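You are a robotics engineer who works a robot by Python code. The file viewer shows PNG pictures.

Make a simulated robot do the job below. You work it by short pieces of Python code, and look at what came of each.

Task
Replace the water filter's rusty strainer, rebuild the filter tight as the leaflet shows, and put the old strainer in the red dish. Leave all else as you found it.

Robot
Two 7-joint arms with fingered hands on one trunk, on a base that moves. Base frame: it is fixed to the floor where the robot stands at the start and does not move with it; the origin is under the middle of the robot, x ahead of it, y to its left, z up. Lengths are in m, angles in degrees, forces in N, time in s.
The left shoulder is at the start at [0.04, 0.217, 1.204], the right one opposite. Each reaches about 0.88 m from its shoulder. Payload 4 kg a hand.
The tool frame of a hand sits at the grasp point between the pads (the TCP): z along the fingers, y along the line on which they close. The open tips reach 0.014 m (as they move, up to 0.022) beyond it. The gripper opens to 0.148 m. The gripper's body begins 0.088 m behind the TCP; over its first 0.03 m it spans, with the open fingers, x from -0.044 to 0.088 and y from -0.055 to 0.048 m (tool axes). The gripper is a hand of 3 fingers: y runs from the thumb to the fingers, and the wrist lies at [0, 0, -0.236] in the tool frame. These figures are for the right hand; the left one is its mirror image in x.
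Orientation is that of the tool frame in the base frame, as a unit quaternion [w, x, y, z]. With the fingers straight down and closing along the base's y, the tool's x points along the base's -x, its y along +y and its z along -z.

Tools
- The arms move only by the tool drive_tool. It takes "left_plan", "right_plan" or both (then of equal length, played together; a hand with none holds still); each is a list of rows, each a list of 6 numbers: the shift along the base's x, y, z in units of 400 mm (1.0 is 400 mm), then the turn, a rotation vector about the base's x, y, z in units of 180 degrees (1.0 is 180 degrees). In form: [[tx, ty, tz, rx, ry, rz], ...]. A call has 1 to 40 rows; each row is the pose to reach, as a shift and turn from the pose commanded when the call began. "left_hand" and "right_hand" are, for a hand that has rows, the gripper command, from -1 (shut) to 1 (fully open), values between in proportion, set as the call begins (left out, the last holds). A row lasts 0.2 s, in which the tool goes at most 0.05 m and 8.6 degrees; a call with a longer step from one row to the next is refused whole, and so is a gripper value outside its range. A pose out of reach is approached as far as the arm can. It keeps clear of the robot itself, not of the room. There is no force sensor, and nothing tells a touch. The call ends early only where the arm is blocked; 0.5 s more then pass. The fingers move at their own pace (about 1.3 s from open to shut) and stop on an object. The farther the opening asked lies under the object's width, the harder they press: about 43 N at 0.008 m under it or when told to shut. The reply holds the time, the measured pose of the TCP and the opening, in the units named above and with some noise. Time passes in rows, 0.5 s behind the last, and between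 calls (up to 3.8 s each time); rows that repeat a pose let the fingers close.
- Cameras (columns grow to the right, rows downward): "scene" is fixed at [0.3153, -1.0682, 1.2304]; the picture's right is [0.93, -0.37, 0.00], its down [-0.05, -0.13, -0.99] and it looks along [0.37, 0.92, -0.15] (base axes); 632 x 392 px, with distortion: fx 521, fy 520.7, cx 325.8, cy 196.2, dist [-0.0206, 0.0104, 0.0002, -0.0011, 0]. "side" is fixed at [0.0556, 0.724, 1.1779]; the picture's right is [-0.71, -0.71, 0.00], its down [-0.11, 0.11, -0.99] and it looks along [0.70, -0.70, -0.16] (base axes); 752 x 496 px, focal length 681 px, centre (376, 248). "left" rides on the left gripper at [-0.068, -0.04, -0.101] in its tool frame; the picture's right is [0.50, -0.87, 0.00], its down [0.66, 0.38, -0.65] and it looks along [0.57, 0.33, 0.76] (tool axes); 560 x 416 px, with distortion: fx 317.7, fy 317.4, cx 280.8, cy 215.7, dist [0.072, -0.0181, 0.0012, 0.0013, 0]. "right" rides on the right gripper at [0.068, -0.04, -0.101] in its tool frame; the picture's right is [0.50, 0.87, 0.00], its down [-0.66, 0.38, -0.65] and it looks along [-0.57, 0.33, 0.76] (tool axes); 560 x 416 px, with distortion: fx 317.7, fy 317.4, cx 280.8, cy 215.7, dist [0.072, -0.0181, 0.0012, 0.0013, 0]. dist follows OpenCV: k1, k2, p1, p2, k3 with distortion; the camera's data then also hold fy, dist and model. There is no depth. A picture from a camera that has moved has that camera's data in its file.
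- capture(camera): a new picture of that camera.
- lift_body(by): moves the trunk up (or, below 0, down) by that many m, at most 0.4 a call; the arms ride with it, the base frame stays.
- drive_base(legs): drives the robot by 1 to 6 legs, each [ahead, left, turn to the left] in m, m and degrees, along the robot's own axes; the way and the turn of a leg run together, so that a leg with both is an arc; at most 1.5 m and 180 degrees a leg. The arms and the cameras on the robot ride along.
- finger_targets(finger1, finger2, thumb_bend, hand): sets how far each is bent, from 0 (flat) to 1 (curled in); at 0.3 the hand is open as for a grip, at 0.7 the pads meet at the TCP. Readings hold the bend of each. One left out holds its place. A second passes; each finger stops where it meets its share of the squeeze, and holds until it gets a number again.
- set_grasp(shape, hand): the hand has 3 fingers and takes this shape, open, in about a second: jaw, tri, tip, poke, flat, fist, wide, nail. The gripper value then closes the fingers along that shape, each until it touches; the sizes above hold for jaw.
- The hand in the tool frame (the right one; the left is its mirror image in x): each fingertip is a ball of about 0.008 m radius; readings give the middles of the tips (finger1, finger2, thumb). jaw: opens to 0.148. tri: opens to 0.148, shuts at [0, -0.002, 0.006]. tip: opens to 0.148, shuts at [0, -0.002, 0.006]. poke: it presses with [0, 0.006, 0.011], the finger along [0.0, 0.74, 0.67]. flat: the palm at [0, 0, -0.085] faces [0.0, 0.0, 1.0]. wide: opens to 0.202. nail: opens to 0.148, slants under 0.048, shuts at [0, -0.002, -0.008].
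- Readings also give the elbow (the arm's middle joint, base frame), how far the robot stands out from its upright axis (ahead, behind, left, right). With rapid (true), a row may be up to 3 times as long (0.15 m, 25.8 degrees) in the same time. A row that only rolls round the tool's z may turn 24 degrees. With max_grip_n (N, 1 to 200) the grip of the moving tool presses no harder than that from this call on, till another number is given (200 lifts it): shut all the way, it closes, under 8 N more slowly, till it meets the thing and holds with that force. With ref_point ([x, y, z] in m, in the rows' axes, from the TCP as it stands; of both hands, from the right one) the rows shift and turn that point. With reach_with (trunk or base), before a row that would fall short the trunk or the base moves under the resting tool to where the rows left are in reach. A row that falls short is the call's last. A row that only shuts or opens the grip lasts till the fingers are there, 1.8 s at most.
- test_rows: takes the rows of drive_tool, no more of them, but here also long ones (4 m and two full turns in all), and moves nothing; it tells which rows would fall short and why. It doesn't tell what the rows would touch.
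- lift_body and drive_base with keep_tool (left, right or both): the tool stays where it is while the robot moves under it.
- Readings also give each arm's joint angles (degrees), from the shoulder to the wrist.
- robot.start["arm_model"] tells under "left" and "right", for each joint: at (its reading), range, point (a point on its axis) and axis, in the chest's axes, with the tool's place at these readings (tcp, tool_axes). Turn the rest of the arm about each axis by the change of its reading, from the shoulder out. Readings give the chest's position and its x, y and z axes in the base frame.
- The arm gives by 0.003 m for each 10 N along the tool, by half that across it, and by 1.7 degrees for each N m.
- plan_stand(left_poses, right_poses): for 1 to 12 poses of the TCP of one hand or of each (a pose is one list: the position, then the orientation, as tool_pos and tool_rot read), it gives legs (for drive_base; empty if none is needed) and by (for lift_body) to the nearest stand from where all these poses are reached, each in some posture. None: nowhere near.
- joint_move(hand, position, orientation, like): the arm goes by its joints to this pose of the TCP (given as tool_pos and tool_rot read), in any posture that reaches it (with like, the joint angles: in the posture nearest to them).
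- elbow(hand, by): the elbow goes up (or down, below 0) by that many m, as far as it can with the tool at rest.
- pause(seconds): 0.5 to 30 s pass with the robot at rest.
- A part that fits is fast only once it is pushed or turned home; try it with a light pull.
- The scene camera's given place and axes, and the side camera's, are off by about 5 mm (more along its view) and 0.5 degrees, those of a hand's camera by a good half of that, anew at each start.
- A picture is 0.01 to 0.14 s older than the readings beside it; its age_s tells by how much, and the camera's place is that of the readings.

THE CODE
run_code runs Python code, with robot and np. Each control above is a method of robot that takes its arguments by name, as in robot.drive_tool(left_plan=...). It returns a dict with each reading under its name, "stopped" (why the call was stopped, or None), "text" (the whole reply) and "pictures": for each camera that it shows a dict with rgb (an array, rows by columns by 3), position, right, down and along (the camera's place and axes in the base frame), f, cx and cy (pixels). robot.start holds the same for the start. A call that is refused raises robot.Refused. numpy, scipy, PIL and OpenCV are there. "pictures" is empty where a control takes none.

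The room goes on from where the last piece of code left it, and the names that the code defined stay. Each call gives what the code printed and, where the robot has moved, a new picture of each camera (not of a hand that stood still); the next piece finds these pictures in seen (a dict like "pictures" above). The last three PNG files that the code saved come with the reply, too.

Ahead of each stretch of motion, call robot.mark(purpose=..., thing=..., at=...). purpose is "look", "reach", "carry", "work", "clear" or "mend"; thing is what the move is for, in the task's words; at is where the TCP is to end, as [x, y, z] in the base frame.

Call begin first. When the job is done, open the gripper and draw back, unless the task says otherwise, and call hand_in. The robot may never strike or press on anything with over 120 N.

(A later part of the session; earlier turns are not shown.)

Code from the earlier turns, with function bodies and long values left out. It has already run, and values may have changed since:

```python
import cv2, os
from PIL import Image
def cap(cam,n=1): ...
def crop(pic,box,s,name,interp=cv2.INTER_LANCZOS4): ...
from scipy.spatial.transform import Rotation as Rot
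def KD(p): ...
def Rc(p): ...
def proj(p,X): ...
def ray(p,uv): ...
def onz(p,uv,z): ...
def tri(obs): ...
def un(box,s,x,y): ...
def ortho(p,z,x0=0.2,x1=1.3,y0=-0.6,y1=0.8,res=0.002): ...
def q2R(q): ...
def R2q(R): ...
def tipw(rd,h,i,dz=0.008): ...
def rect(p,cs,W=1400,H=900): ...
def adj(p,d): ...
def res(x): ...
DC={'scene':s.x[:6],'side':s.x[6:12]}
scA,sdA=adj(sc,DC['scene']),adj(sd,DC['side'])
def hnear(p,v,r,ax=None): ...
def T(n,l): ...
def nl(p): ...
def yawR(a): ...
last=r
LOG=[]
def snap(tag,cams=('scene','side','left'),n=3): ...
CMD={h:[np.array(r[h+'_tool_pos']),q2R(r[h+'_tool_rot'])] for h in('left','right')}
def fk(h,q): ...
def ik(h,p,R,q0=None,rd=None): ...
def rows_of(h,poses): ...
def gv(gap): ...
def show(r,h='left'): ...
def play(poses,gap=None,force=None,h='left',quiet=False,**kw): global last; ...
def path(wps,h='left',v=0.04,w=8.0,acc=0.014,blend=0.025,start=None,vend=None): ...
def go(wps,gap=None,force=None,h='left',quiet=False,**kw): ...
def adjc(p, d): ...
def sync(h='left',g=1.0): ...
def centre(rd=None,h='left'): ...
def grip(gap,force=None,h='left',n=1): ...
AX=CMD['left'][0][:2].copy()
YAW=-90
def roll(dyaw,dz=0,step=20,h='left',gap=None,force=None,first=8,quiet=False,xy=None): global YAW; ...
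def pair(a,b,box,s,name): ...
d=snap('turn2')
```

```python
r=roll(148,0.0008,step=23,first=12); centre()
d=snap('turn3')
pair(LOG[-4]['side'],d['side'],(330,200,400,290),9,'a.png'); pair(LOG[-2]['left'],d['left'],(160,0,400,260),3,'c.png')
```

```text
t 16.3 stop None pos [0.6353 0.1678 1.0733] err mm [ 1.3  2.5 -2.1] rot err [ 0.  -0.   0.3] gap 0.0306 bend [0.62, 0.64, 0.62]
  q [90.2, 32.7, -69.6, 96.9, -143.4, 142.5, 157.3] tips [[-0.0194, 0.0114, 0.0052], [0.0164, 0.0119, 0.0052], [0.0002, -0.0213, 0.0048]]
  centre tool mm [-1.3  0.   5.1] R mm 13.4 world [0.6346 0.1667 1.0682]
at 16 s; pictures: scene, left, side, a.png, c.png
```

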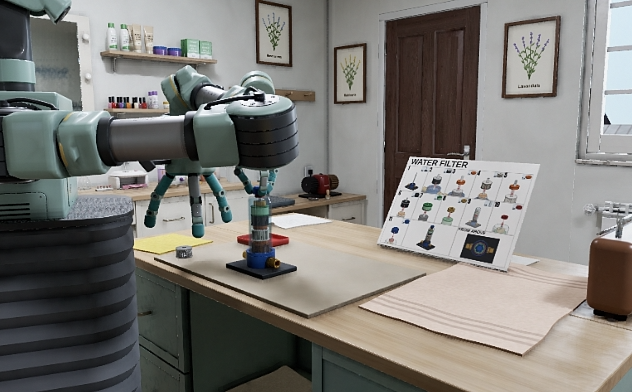

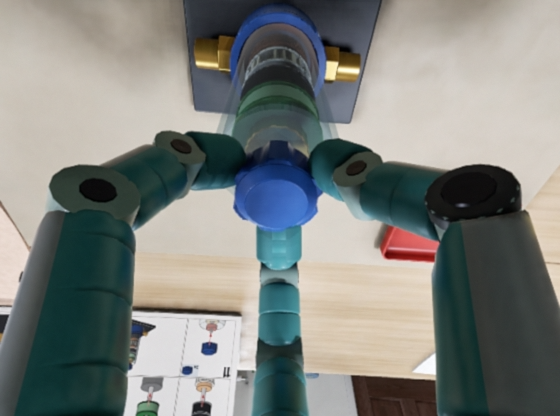

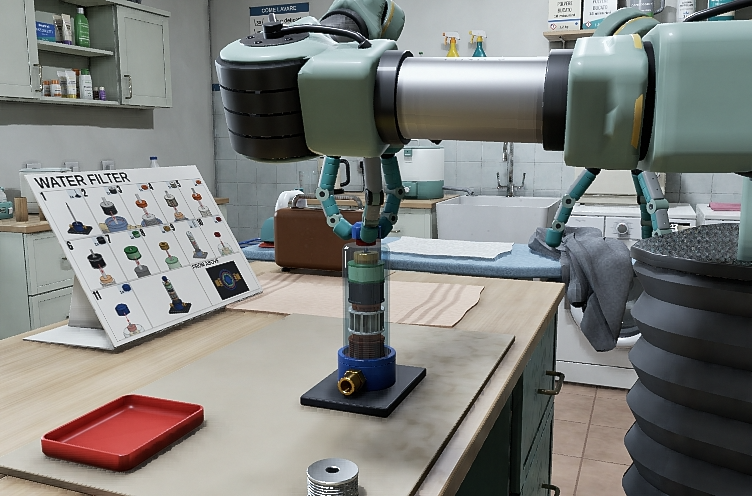

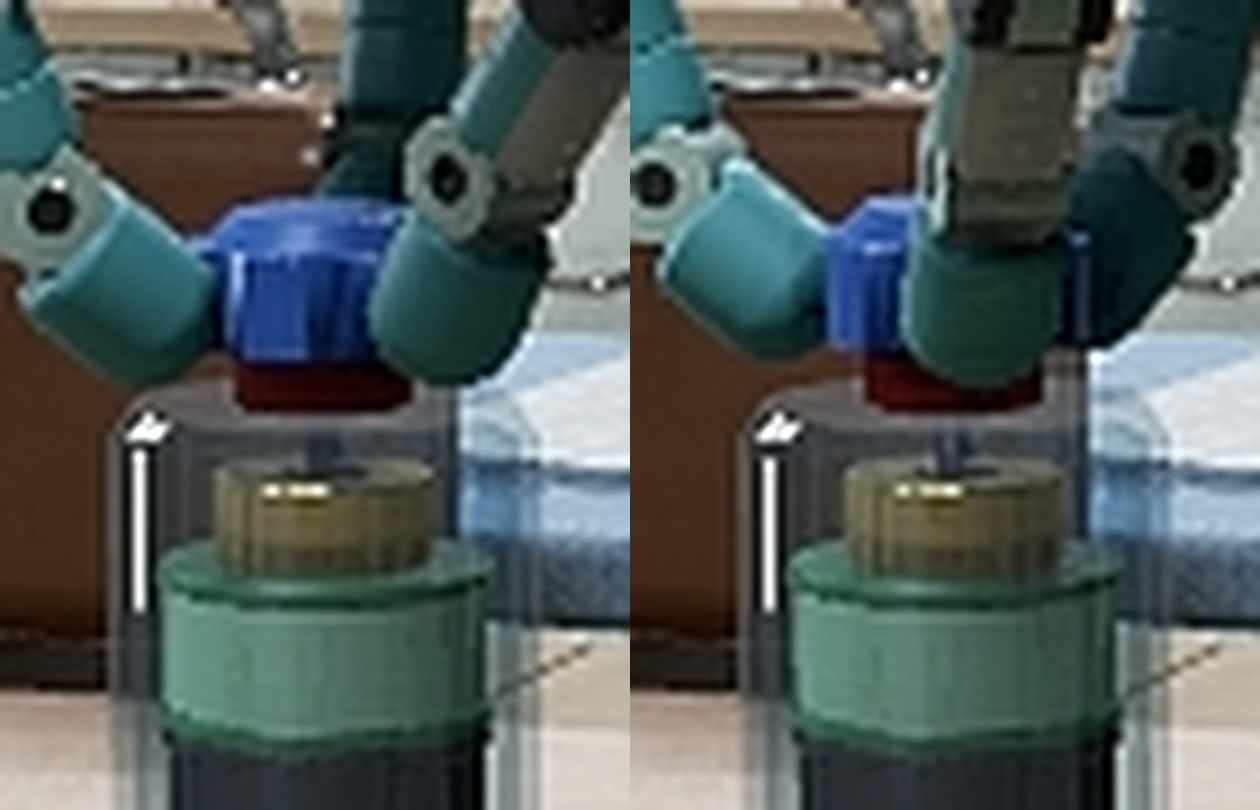

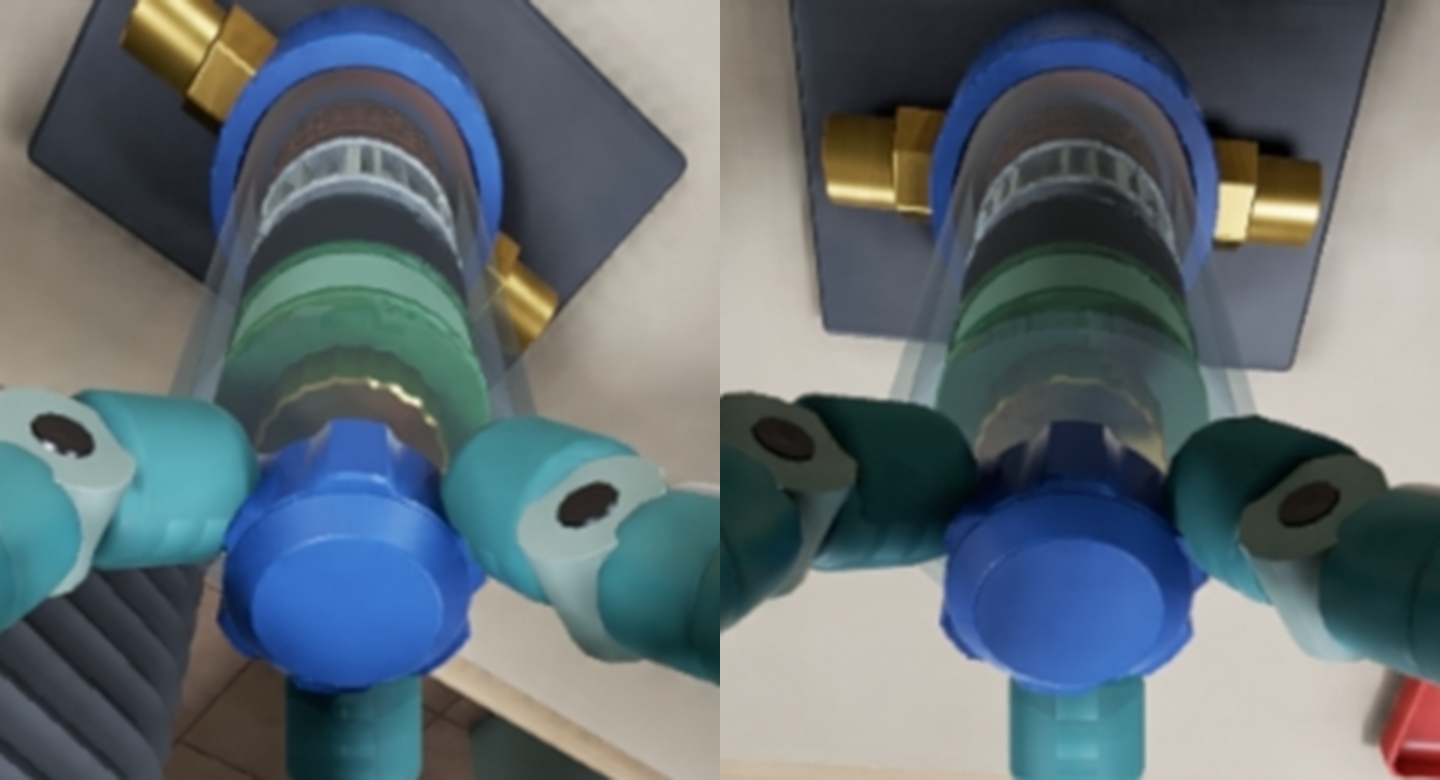

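```python
def roll(dyaw,dz=0,step=23,h='left',gap=None,force=None,first=12,quiet=False,xy=None,hold=0):
    global YAW
    n=1
    while True:
        i=np.arange(n); st_=np.minimum(step,np.minimum(first*(i+1),first*(n-i)))
        if st_.sum()>=abs(dyaw): break
        n+=1
    ss=np.r_[np.zeros(hold),np.cumsum(st_)/st_.sum()]; p0,R0=CMD[h]
    dp=np.r_[(np.array(xy)-p0[:2]) if xy is not None else [0,0],dz]
    ps=[(p0+dp*s,Rot.from_euler('z',dyaw*s,degrees=True)*R0) for s in ss]
    YAW+=dyaw
    return play(ps,gap,force,h,quiet)
TURNED=328
r=roll(-324,-0.0012,gap=0.050,hold=1)
d=snap('back1')
r=roll(324,0.0028,gap=0.015,force=30,hold=1); centre(); TURNED+=324
d=snap('turn4')
pair(LOG[-2]['side'],d['side'],(330,200,400,290),9,'a.png'); pair(LOG[-2]['left'],d['left'],(160,0,400,260),3,'c.png')
```

```text
t 21.1 stop None pos [0.6348 0.164  1.0755] err mm [ 0.8 -1.3  1.3] rot err [ 0.1 -0.1 -0.3] gap 0.0516 bend [0.57, 0.56, 0.56]
  q [113.9, 33.0, -106.6, 96.8, -102.7, 102.2, -147.9] tips [[-0.0271, 0.016, 0.0061], [0.0297, 0.0167, 0.0055], [0.0002, -0.0326, 0.0051]]
t 25.7 stop None pos [0.6349 0.1656 1.076 ] err mm [ 0.9  0.3 -1. ] rot err [-0.4  0.3  0.2] gap 0.0317 bend [0.63, 0.63, 0.61]
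  q [91.6, 32.7, -70.9, 96.4, -140.8, 140.9, 158.6] tips [[-0.0194, 0.0116, 0.0057], [0.0191, 0.011, 0.0054], [0.0007, -0.0216, 0.0051]]
  centre tool mm [-0.3  0.5  5.4] R mm 14.1 world [0.6351 0.165  1.0706]
at 26 s; pictures: scene, side, a.png, c.png
```

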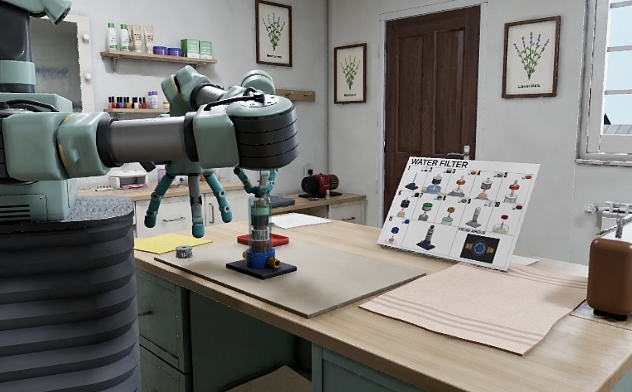

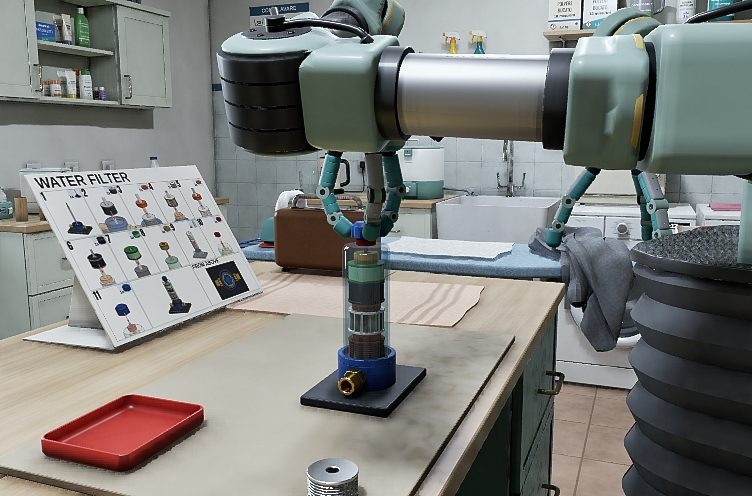

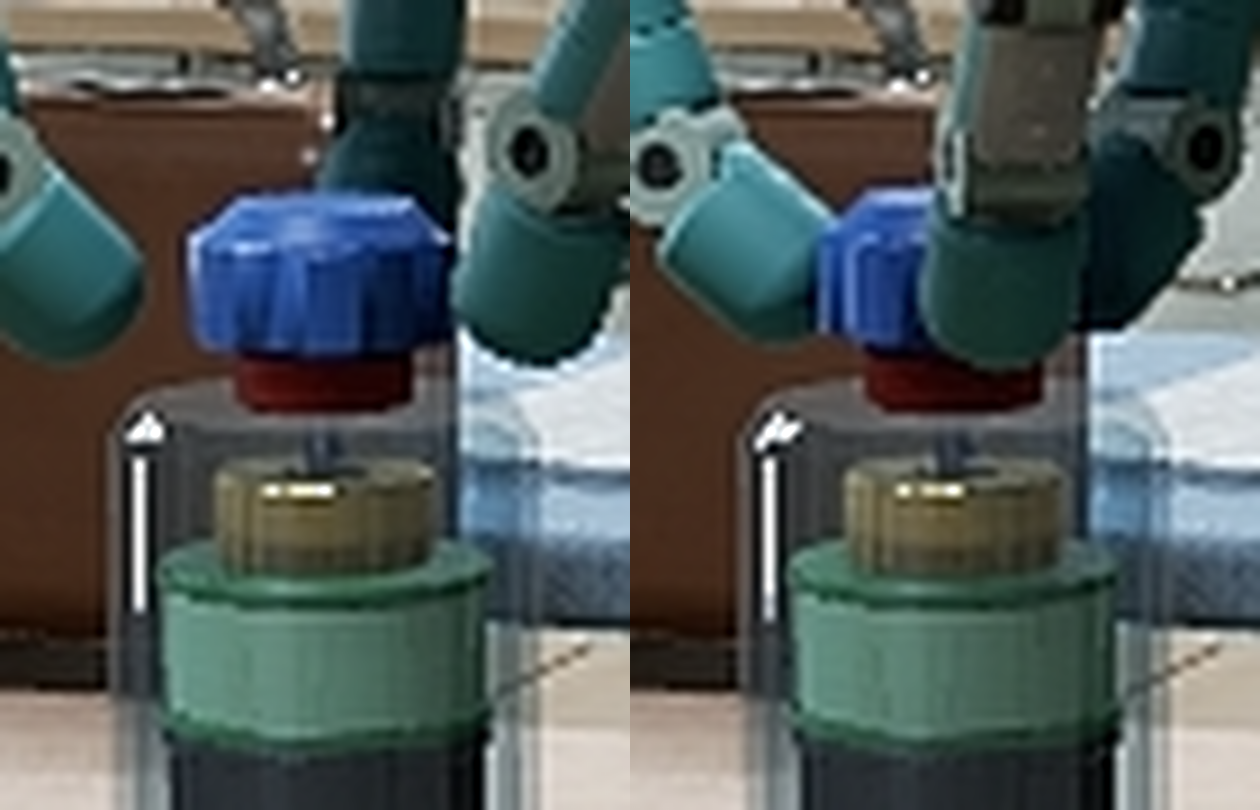

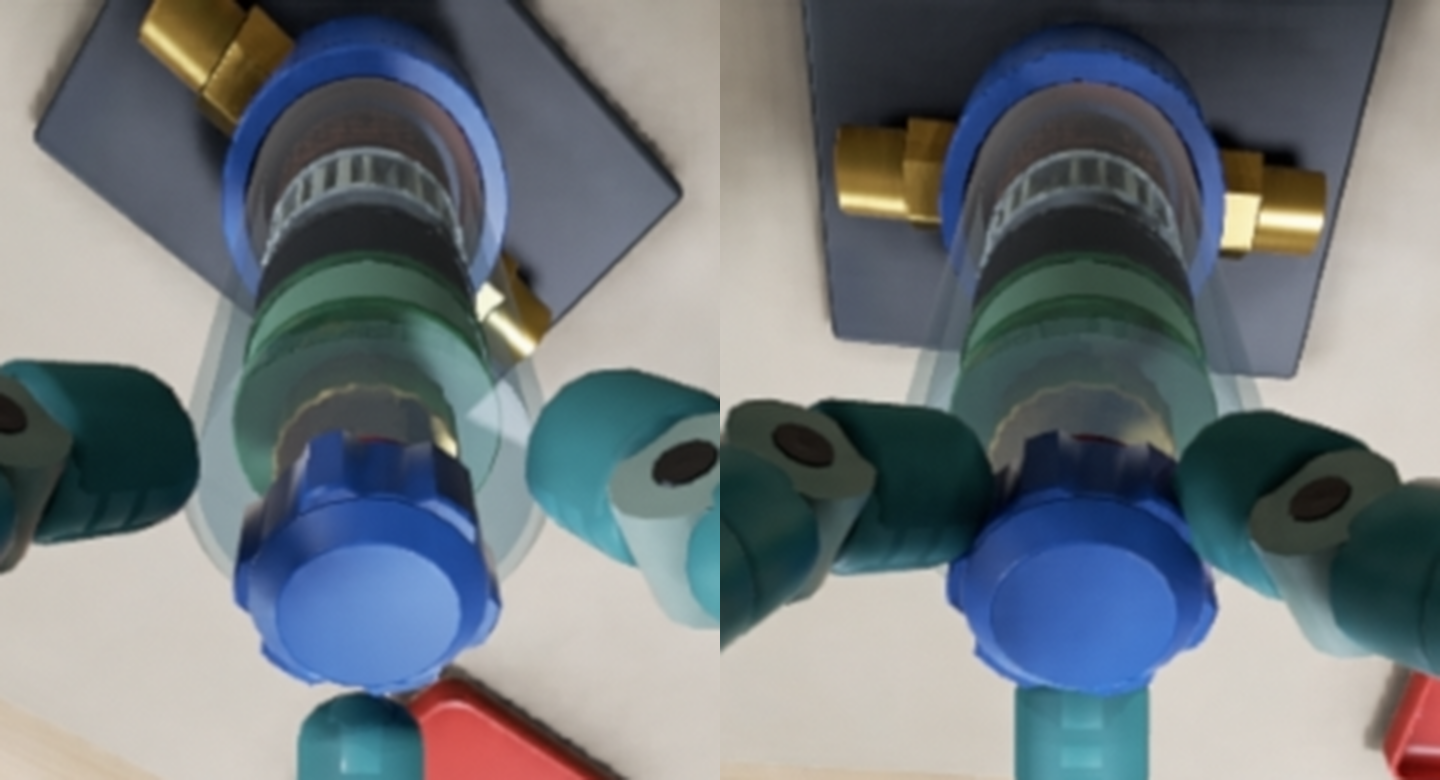

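```python
def knob_top(p,cols=(359,363),r0=205,r1=232):
    im=p['rgb'].astype(float); b=(im[r0:r1,cols[0]:cols[1],2]-im[r0:r1,cols[0]:cols[1],0]).mean(1)
    k=np.argmax(b>25); v=r0+k-1+(25-b[k-1])/(b[k]-b[k-1]); return v
print([ (l['tag'],round(knob_top(l['side']),2)) for l in LOG])
def stroke_off(pitch=0.0008,pre=0.0025,ang=324,gap_open=0.050,gap_shut=0.015,force=30,tag='turn'):
    global TURNED
    roll(-ang,-pre,gap=gap_open,hold=1,quiet=True); snap('back')
    r=roll(ang,pre+pitch*ang/360,gap=gap_shut,force=force,hold=1); centre(); TURNED+=ang
    return snap(tag)
d=stroke_off()
print(TURNED,[ (l['tag'],round(knob_top(l['side']),2)) for l in LOG[-3:]])
pair(LOG[-2]['side'],d['side'],(330,200,400,290),9,'a.png')
```

```text
[('after_drive', np.float64(221.4)), ('hover_knob', np.float64(221.37)), ('grip_knob', np.float64(221.47)), ('turn1', np.float64(205.18)), ('turn2', np.float64(207.93)), ('turn3', np.float64(220.88)), ('back1', np.float64(220.73)), ('turn4', np.float64(220.24))]
t 35.7 stop None pos [0.6346 0.1654 1.0745] err mm [ 0.6  0.1 -3.2] rot err [-0.3 -0.2  0.2] gap 0.0314 bend [0.63, 0.63, 0.61]
  q [91.1, 32.8, -70.7, 96.9, -141.2, 140.6, 158.8] tips [[-0.0183, 0.0118, 0.0052], [0.0192, 0.0105, 0.0051], [-0.0002, -0.0213, 0.0049]]
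  centre tool mm [0.1 0.3 5.1] R mm 13.7 world [0.635  0.1653 1.0694]
976 [('turn4', np.float64(220.24)), ('back', np.float64(220.03)), ('turn', np.float64(219.26))]
at 36 s; pictures: scene, side, a.png
```

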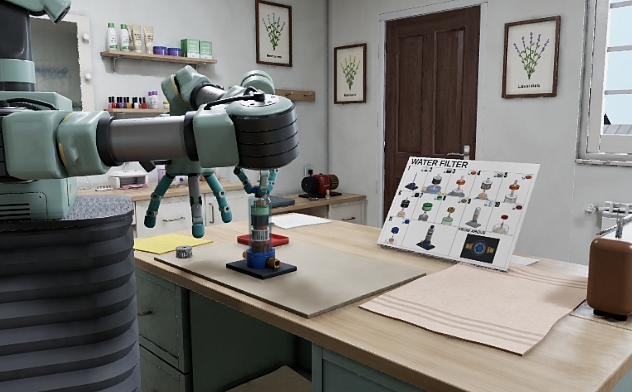

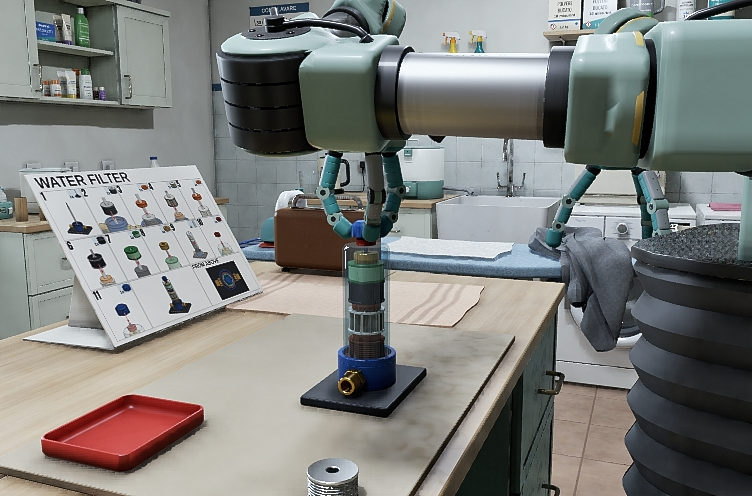

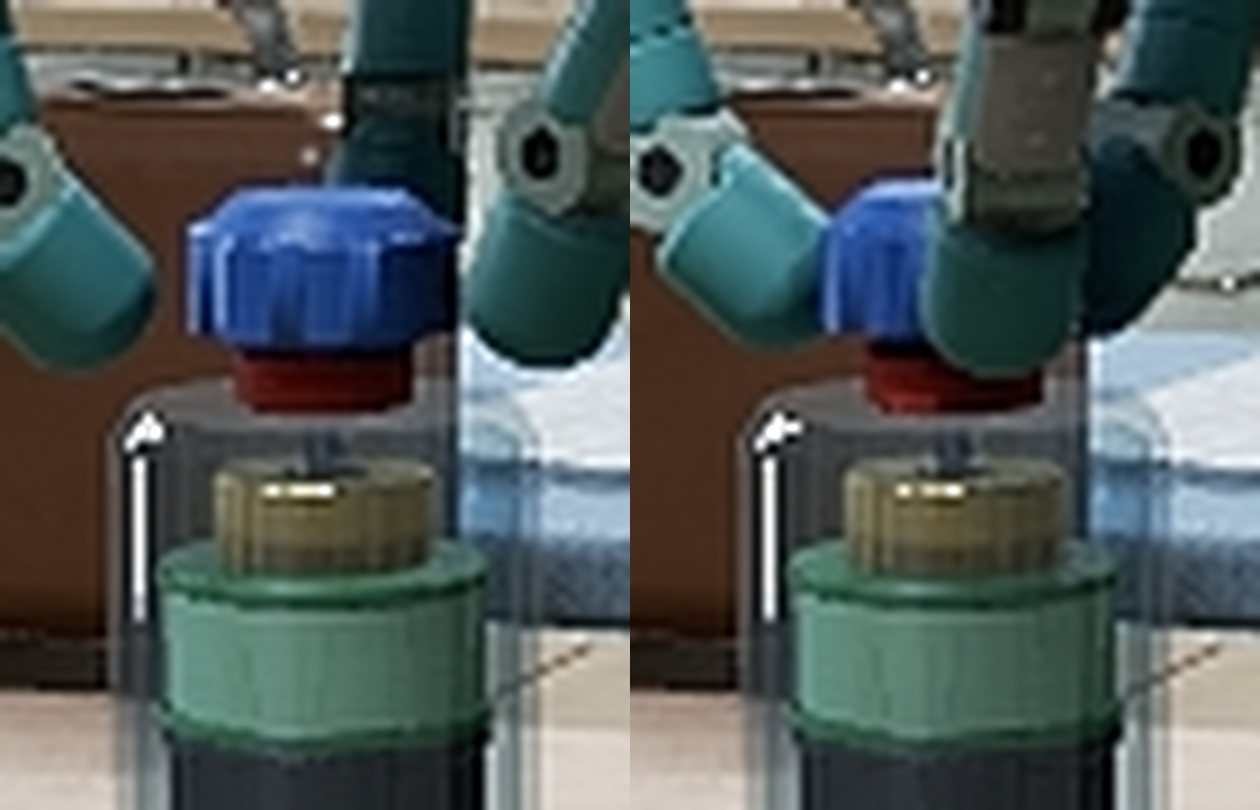

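```python
for k in range(3):
    d=stroke_off(pitch=0.001)
    a,b=knob_top(LOG[-2]['side']),knob_top(d['side']); ez=last['left_tool_pos'][2]-CMD['left'][0][2]
    print(TURNED,round(a,2),round(b,2),ez)
    if a-b>1.5 or ez>-0.0008 or last['stopped']: break
pair(LOG[-2]['side'],d['side'],(330,200,400,290),9,'a.png')
```

```text
t 45.0 stop None pos [0.6354 0.1655 1.0759] err mm [ 1.4  0.2 -2.7] rot err [-0.3  0.2  0.1] gap 0.0329 bend [0.63, 0.63, 0.61]
  q [91.8, 33.0, -72.1, 96.7, -139.1, 138.7, 159.9] tips [[-0.0203, 0.0101, 0.0044], [0.0191, 0.0117, 0.0056], [0.0003, -0.0217, 0.0055]]
  centre tool mm [-0.2  0.6  5.2] R mm 14.3 world [0.6358 0.165  1.0707]
1300 219.22 218.4 -0.0027199999999998337
t 54.3 stop None pos [0.6344 0.1654 1.0807] err mm [0.4 0.1 1.2] rot err [-0.3 -0.   0.2] gap 0.033 bend [0.63, 0.63, 0.61]
  q [92.4, 32.9, -72.2, 96.3, -139.0, 138.9, 159.6] tips [[-0.0191, 0.0113, 0.0053], [0.0192, 0.0103, 0.0049], [-0.0002, -0.0223, 0.0053]]
  centre tool mm [-0.2 -0.2  5.2] R mm 14.1 world [0.6341 0.1653 1.0755]
1624 218.45 214.97 0.0011799999999999589
at 54 s; pictures: scene, left, side, a.png
```

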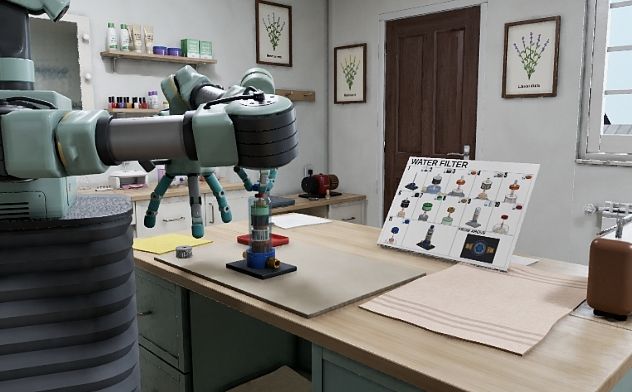

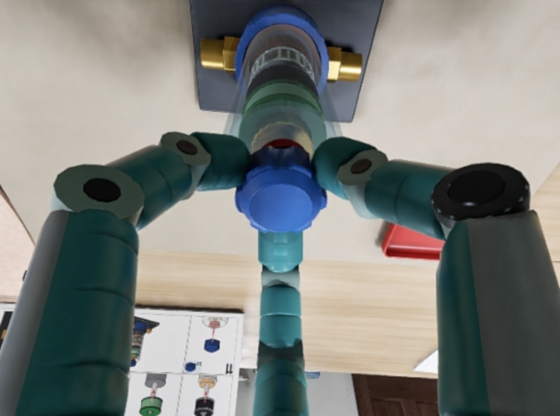

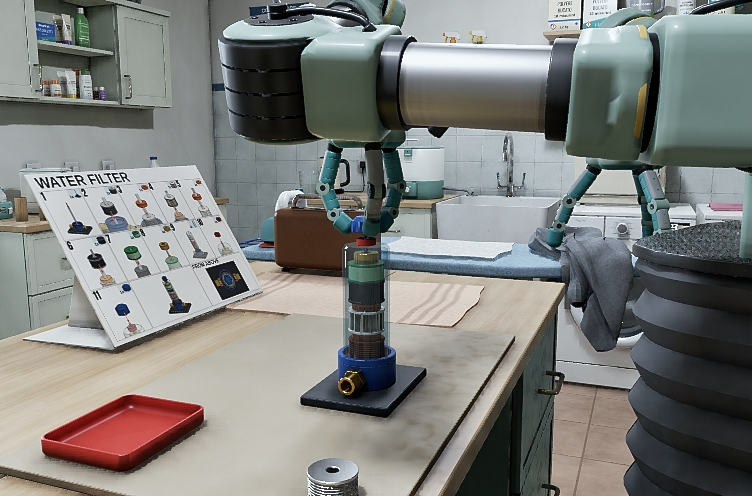

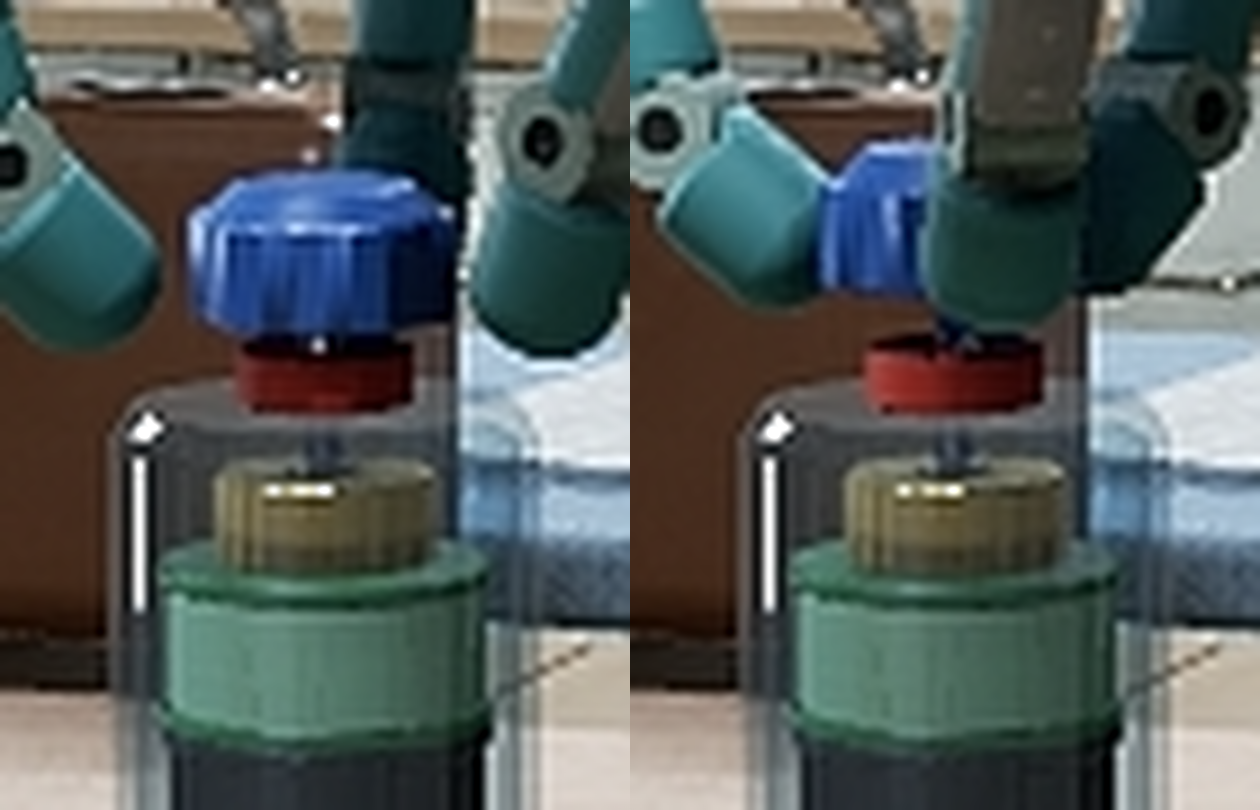

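```python
SPOT={'knob':T(0.78,-0.05),'washer':T(0.725,0.035),'nut':T(0.645,0.04),'green':T(0.70,0.125),'pleat':T(0.56,0.055),'bowl':T(0.62,-0.245)}
ZM=0.871
k=SPOT['knob']; print(k,ik('left',[*k,0.886],yawR(140)))
wps=[([*AX,1.115],yawR(238)),([*k,1.10],yawR(170)),([*k,0.893],yawR(140))]
ps=path(wps,v=0.04); print(len(ps),robot.test_rows(left_plan=rows_of('left',ps))['text'])
robot.mark(purpose="carry",thing="blue knob of the water filter",at=[*k,0.885])
r=play(ps); YAW=140
d=snap('knob_low')
u,v=proj(sdA,[*k,0.89])[0].astype(int); crop(d['side'],(u-50,v-50,u+50,v+40),8,'a.png')
crop(d['side'],(335,215,400,290),10,'b.png')
```

```text
[0.7389 0.2549] (array([  72.7,   30.2,  -70.4,   64.1, -145.4,  113.4,   43.8]), 0.0)
17 every row is in reach
left fingertips at the last pose, as now bent (base frame): [[0.717, 0.258, 0.889], [0.747, 0.233, 0.889], [0.753, 0.271, 0.889]]
t 58.3 stop None pos [0.7402 0.253  0.8947] err mm [ 1.3 -1.9  1.7] rot err [-0.   0.3  0. ] gap 0.0331 bend [0.63, 0.63, 0.61]
  q [83.5, 32.0, -91.3, 66.0, -124.2, 100.3, 53.6] tips [[-0.0196, 0.0099, 0.0053], [0.0193, 0.0095, 0.0048], [0.0002, -0.0226, 0.0053]]
at 58 s; pictures: scene, left, side, a.png, b.png
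```

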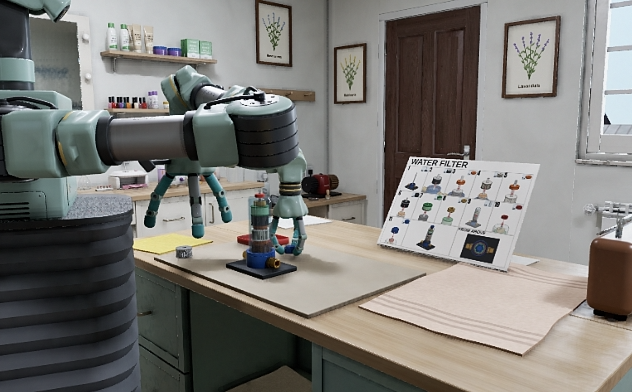

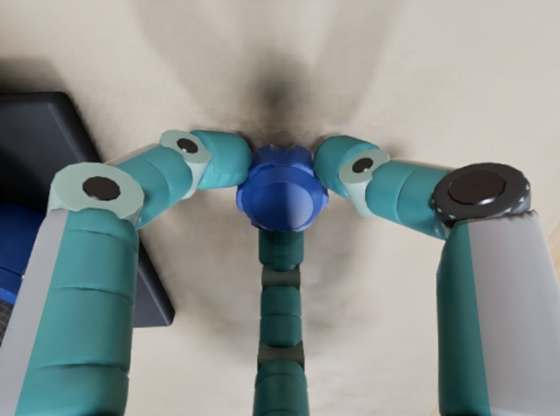

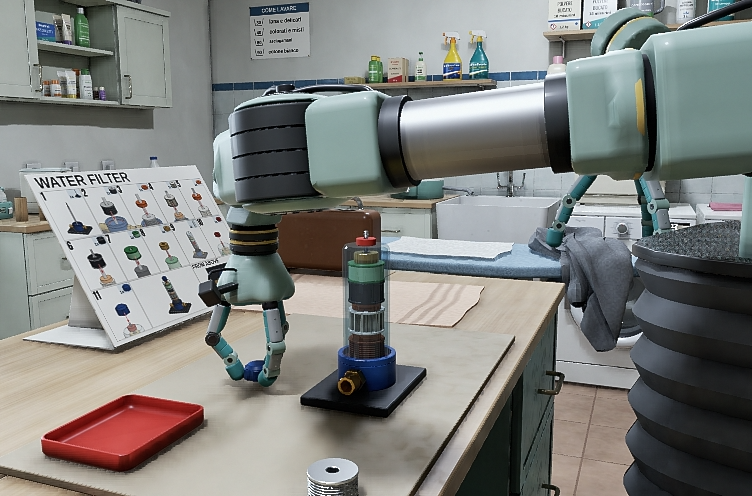

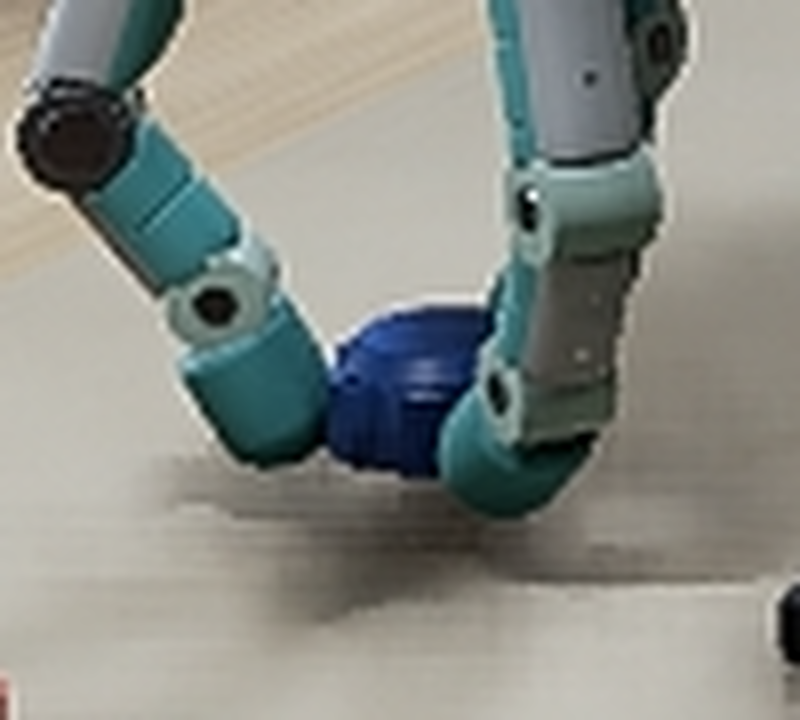

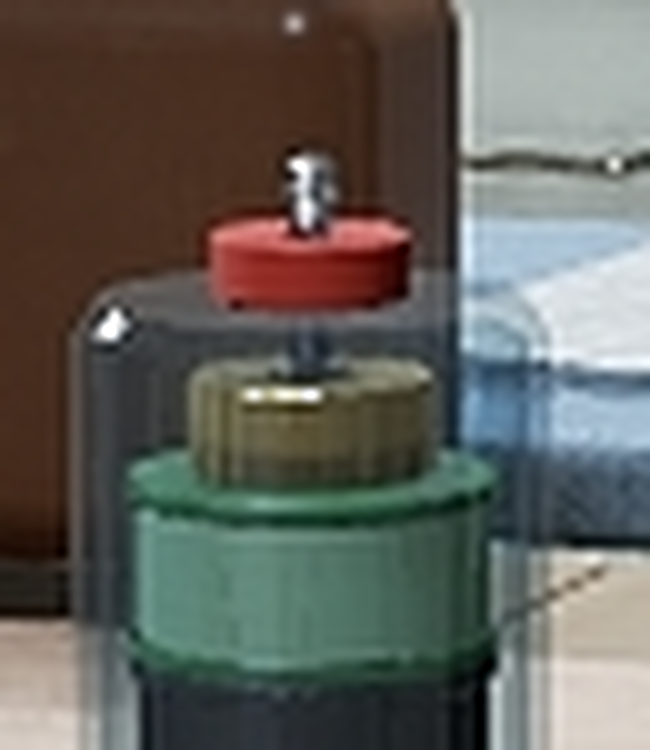

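```python
r=go([([*k,0.8835],yawR(140))],v=0.006,acc=0.005)
d=snap('knob_down')
crop(d['side'],(u-50,v-50,u+50,v+40),8,'a.png'); crop(d['left'],(160,80,400,280),4,'b.png')
```

```text
t 59.3 stop None pos [0.7397 0.2533 0.8838] err mm [ 0.8 -1.6  0.3] rot err [-0.1  0.1  0.1] gap 0.033 bend [0.63, 0.63, 0.61]
  q [82.4, 32.0, -91.2, 65.9, -124.4, 99.2, 54.1] tips [[-0.0196, 0.0099, 0.0053], [0.0193, 0.0095, 0.0048], [0.0002, -0.0226, 0.0053]]
at 59 s; pictures: scene, left, side, a.png, b.png
```

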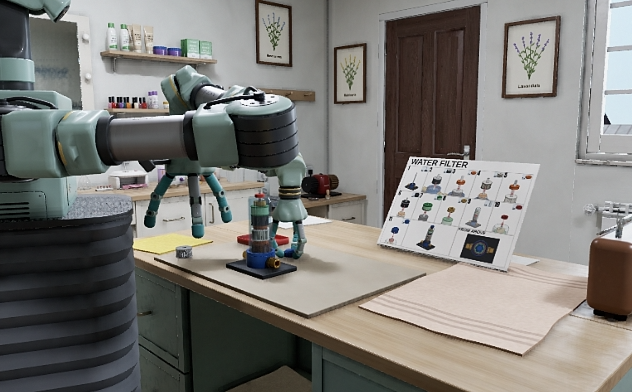

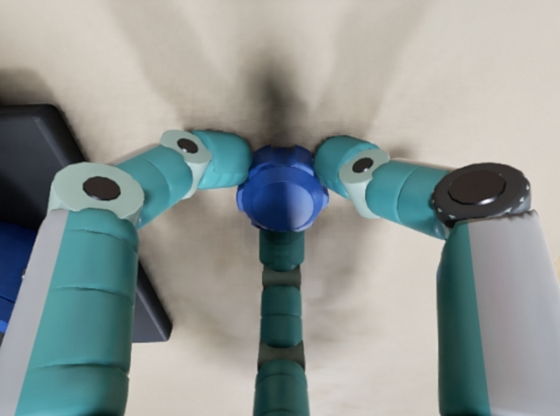

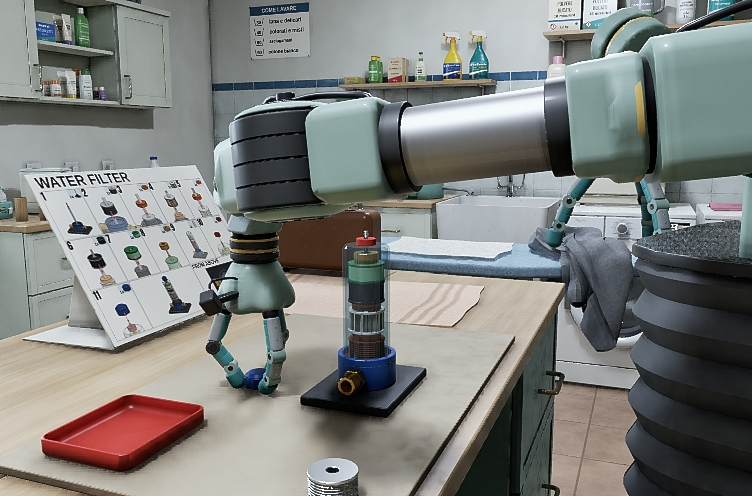

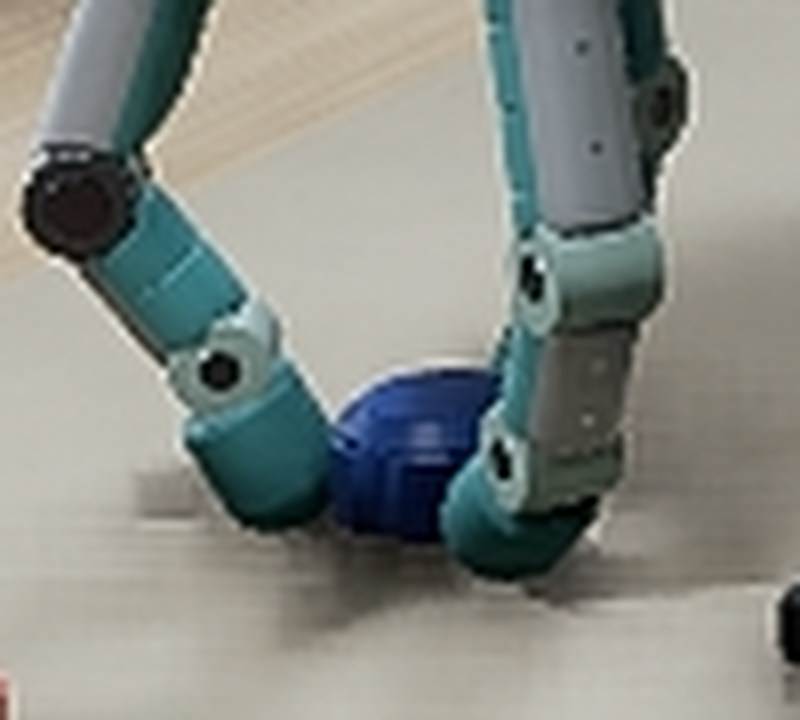

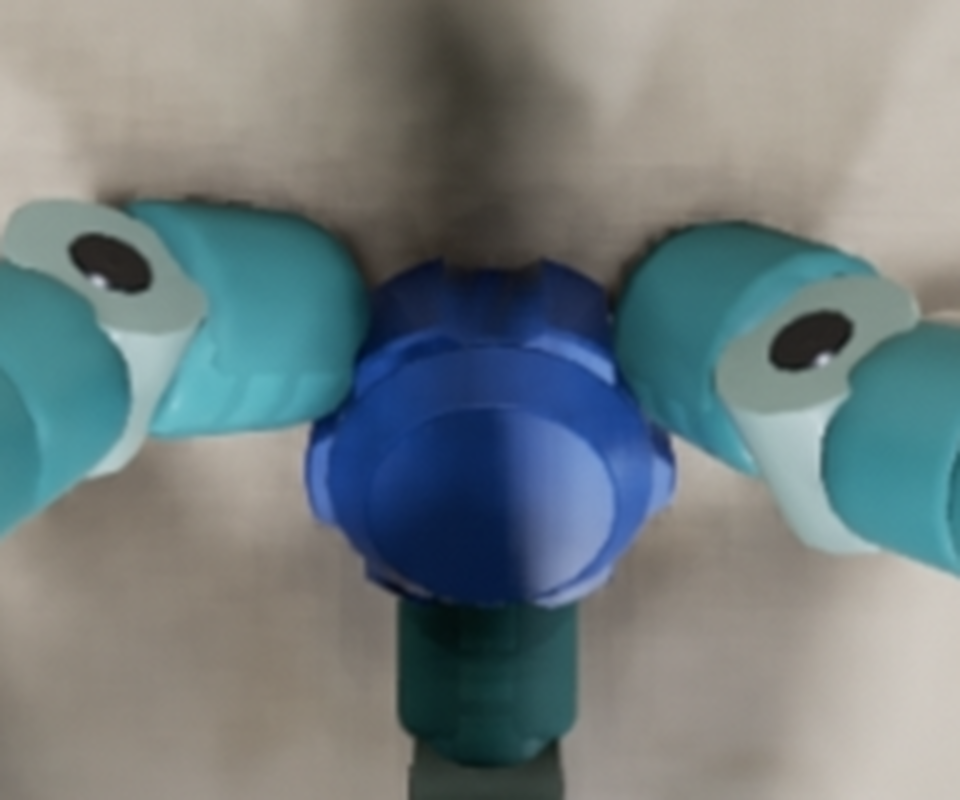

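```python
robot.mark(purpose="clear",thing="blue knob of the water filter",at=[*k,0.8835])
r=grip(0.048)
PARK={'knob':dict(cmd=(CMD['left'][0].copy(),CMD['left'][1]),yaw=140,meas=np.array(r['left_tool_pos']))}
d=snap('knob_released'); PARK['knob']['pic']=d
pair(LOG[-2]['left'],d['left'],(200,110,360,260),5,'b.png'); pair(LOG[-2]['side'],d['side'],(u-40,v-30,u+40,v+30),9,'a.png')
```

```text
t 61.3 stop None pos [0.7397 0.2525 0.8848] err mm [ 0.8 -2.4  1.3] rot err [0.  0.1 0.1] gap 0.0499 bend [0.57, 0.57, 0.56]
  q [82.4, 32.0, -91.2, 65.7, -124.3, 99.2, 54.0] tips [[-0.0283, 0.0153, 0.0059], [0.0293, 0.0165, 0.0064], [0.0001, -0.0336, 0.0058]]
at 61 s; pictures: scene, left, side, b.png, a.png
```

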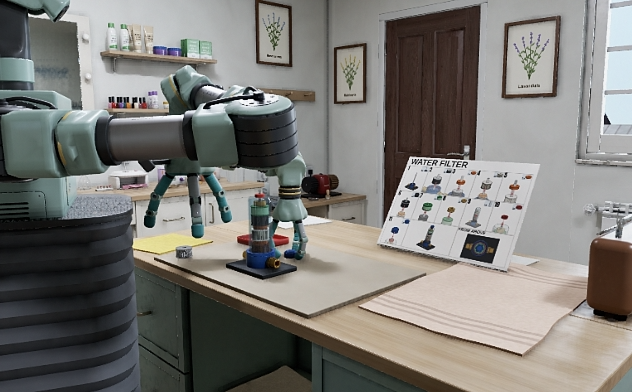

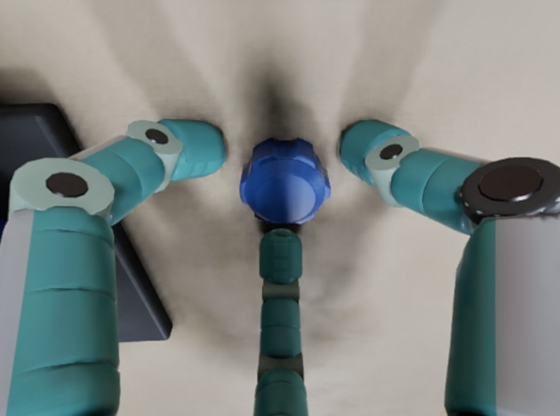

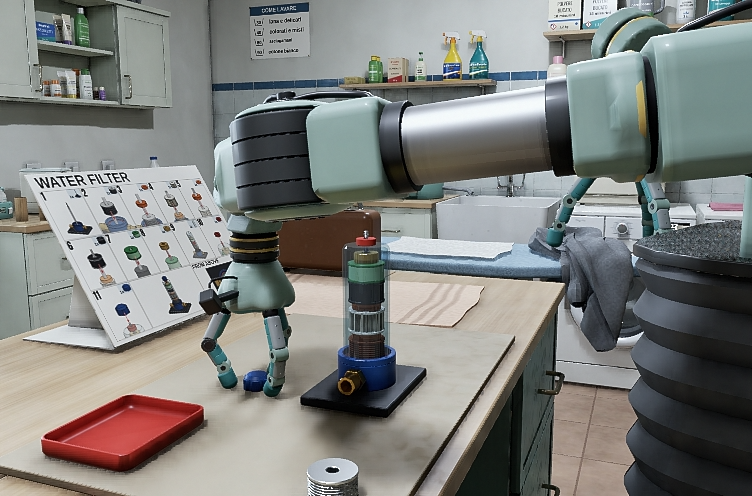

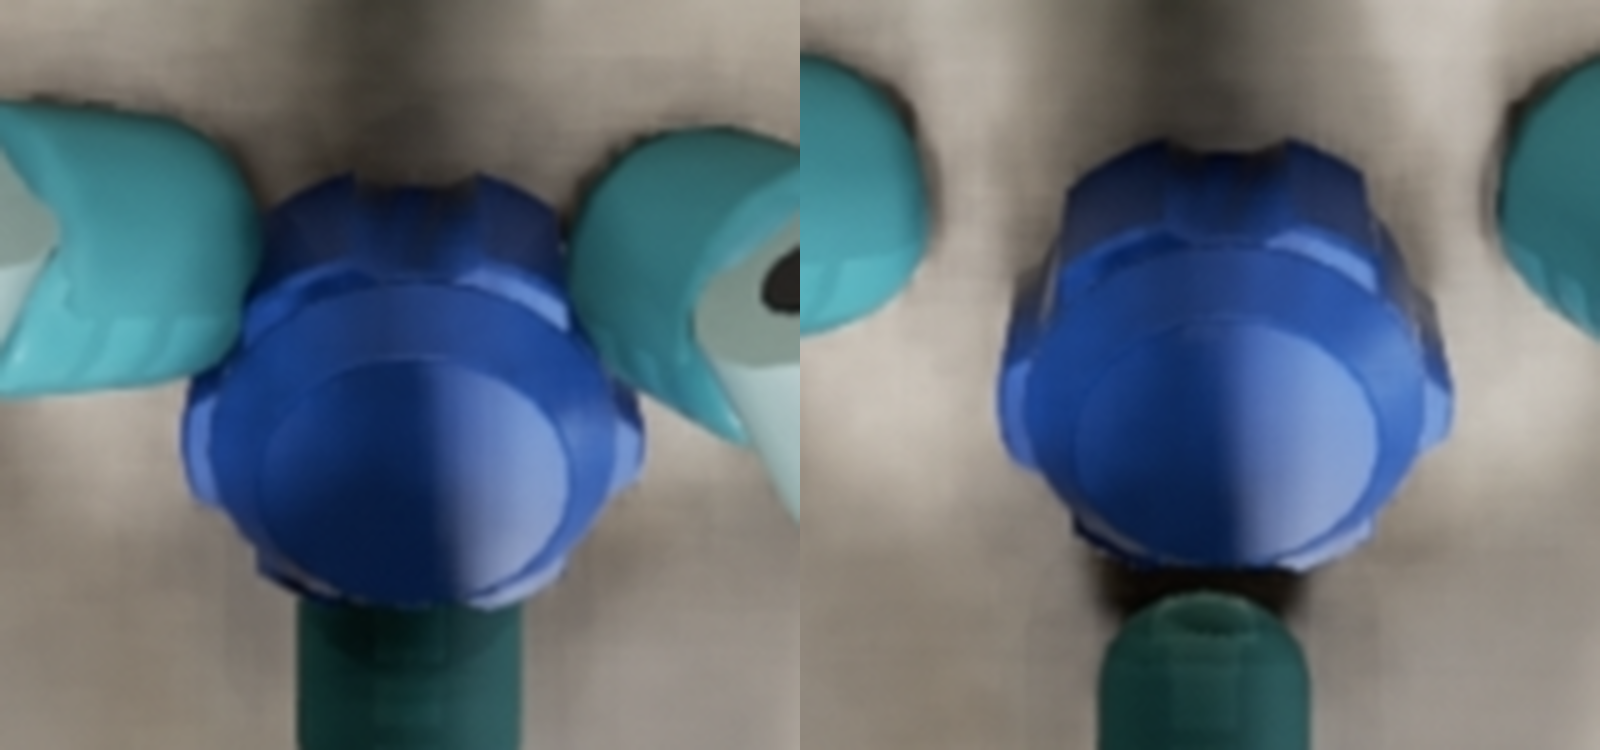

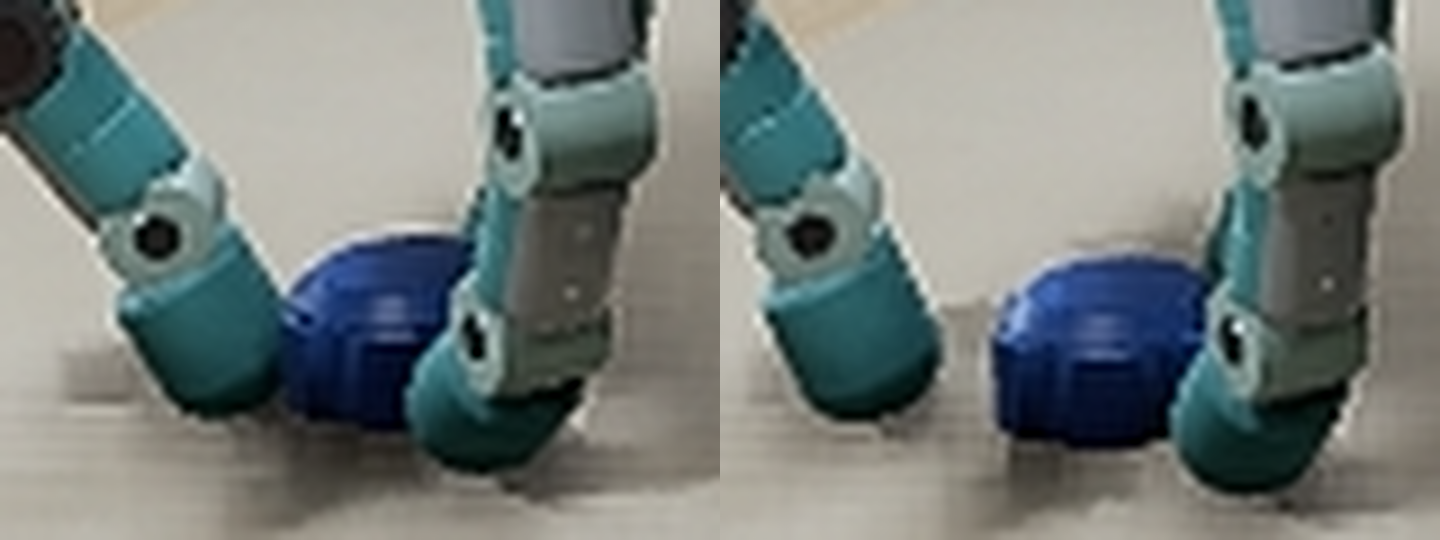

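```python
def circ(c,r,n=72,R=None):
    a=np.linspace(0,2*np.pi,n+1); P=np.c_[r*np.cos(a),r*np.sin(a),0*a]
    if R is not None: P=R.apply(P)
    return P+np.array(c)
def overlay(p,box,s,curves,name=None,pts=()):
    x0,y0,x1,y1=box
    im=cv2.resize(np.ascontiguousarray(p['rgb'][y0:y1,x0:x1]),None,fx=s,fy=s,interpolation=cv2.INTER_LANCZOS4)
    for c in curves:
        uv=(proj(p,c)-[x0,y0]+0.5)*s-0.5
        cv2.polylines(im,[np.int32(uv*16)],False,(255,255,0),1,cv2.LINE_AA,4)
    for X in pts:
        uv=(proj(p,X)[0]-[x0,y0]+0.5)*s-0.5
        cv2.drawMarker(im,tuple(int(round(a)) for a in uv),(255,0,255),cv2.MARKER_CROSS,9,1)
    if name: Image.fromarray(im).save(name)
    return im
def ball(p,c,r=0.008):
    M=Rc(p); a=np.linspace(0,2*np.pi,37); w=np.array(c)-p['position']; w/=np.linalg.norm(w)
    e1=np.cross(w,M[1]); e1/=np.linalg.norm(e1); e2=np.cross(w,e1)
    return np.array(c)+r*(np.outer(np.cos(a),e1)+np.outer(np.sin(a),e2))
def SD(l): return adj(l['side'],DC['side'])
def byt(tag,i=-1): return [l for l in LOG if l['tag']==tag][i]
ims=[]
for l in [byt('hover_knob'),byt('grip_knob'),byt('back',0)]:
    p=SD(l); cs=[ball(p,tipw(l['rd'],'left',i,0)) for i in range(3)]+[circ([*AX,1.053],.012),circ([*AX,1.0604],.012)]
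    ims.append(overlay(p,(325,180,410,265),6,cs))
Image.fromarray(np.hstack(ims)).save('a.png')
l=byt('knob_released'); p=SD(l)
overlay(p,(u-45,v-30,u+45,v+30),12,[ball(p,tipw(l['rd'],'left',i,0)) for i in range(3)]+[circ([0.7397,0.2529,0.870],.0175),circ([0.7397,0.2529,0.8835],.0175)],'b.png')
p=l['left']; overlay(p,(140,90,420,300),4,[ball(p,tipw(l['rd'],'left',i,0)) for i in range(3)]+[circ([0.7397,0.2529,0.870],.0175),circ([0.7397,0.2529,0.8835],.0175)],'c.png');
```

```text
at 61 s; pictures: a.png, b.png, c.png
```

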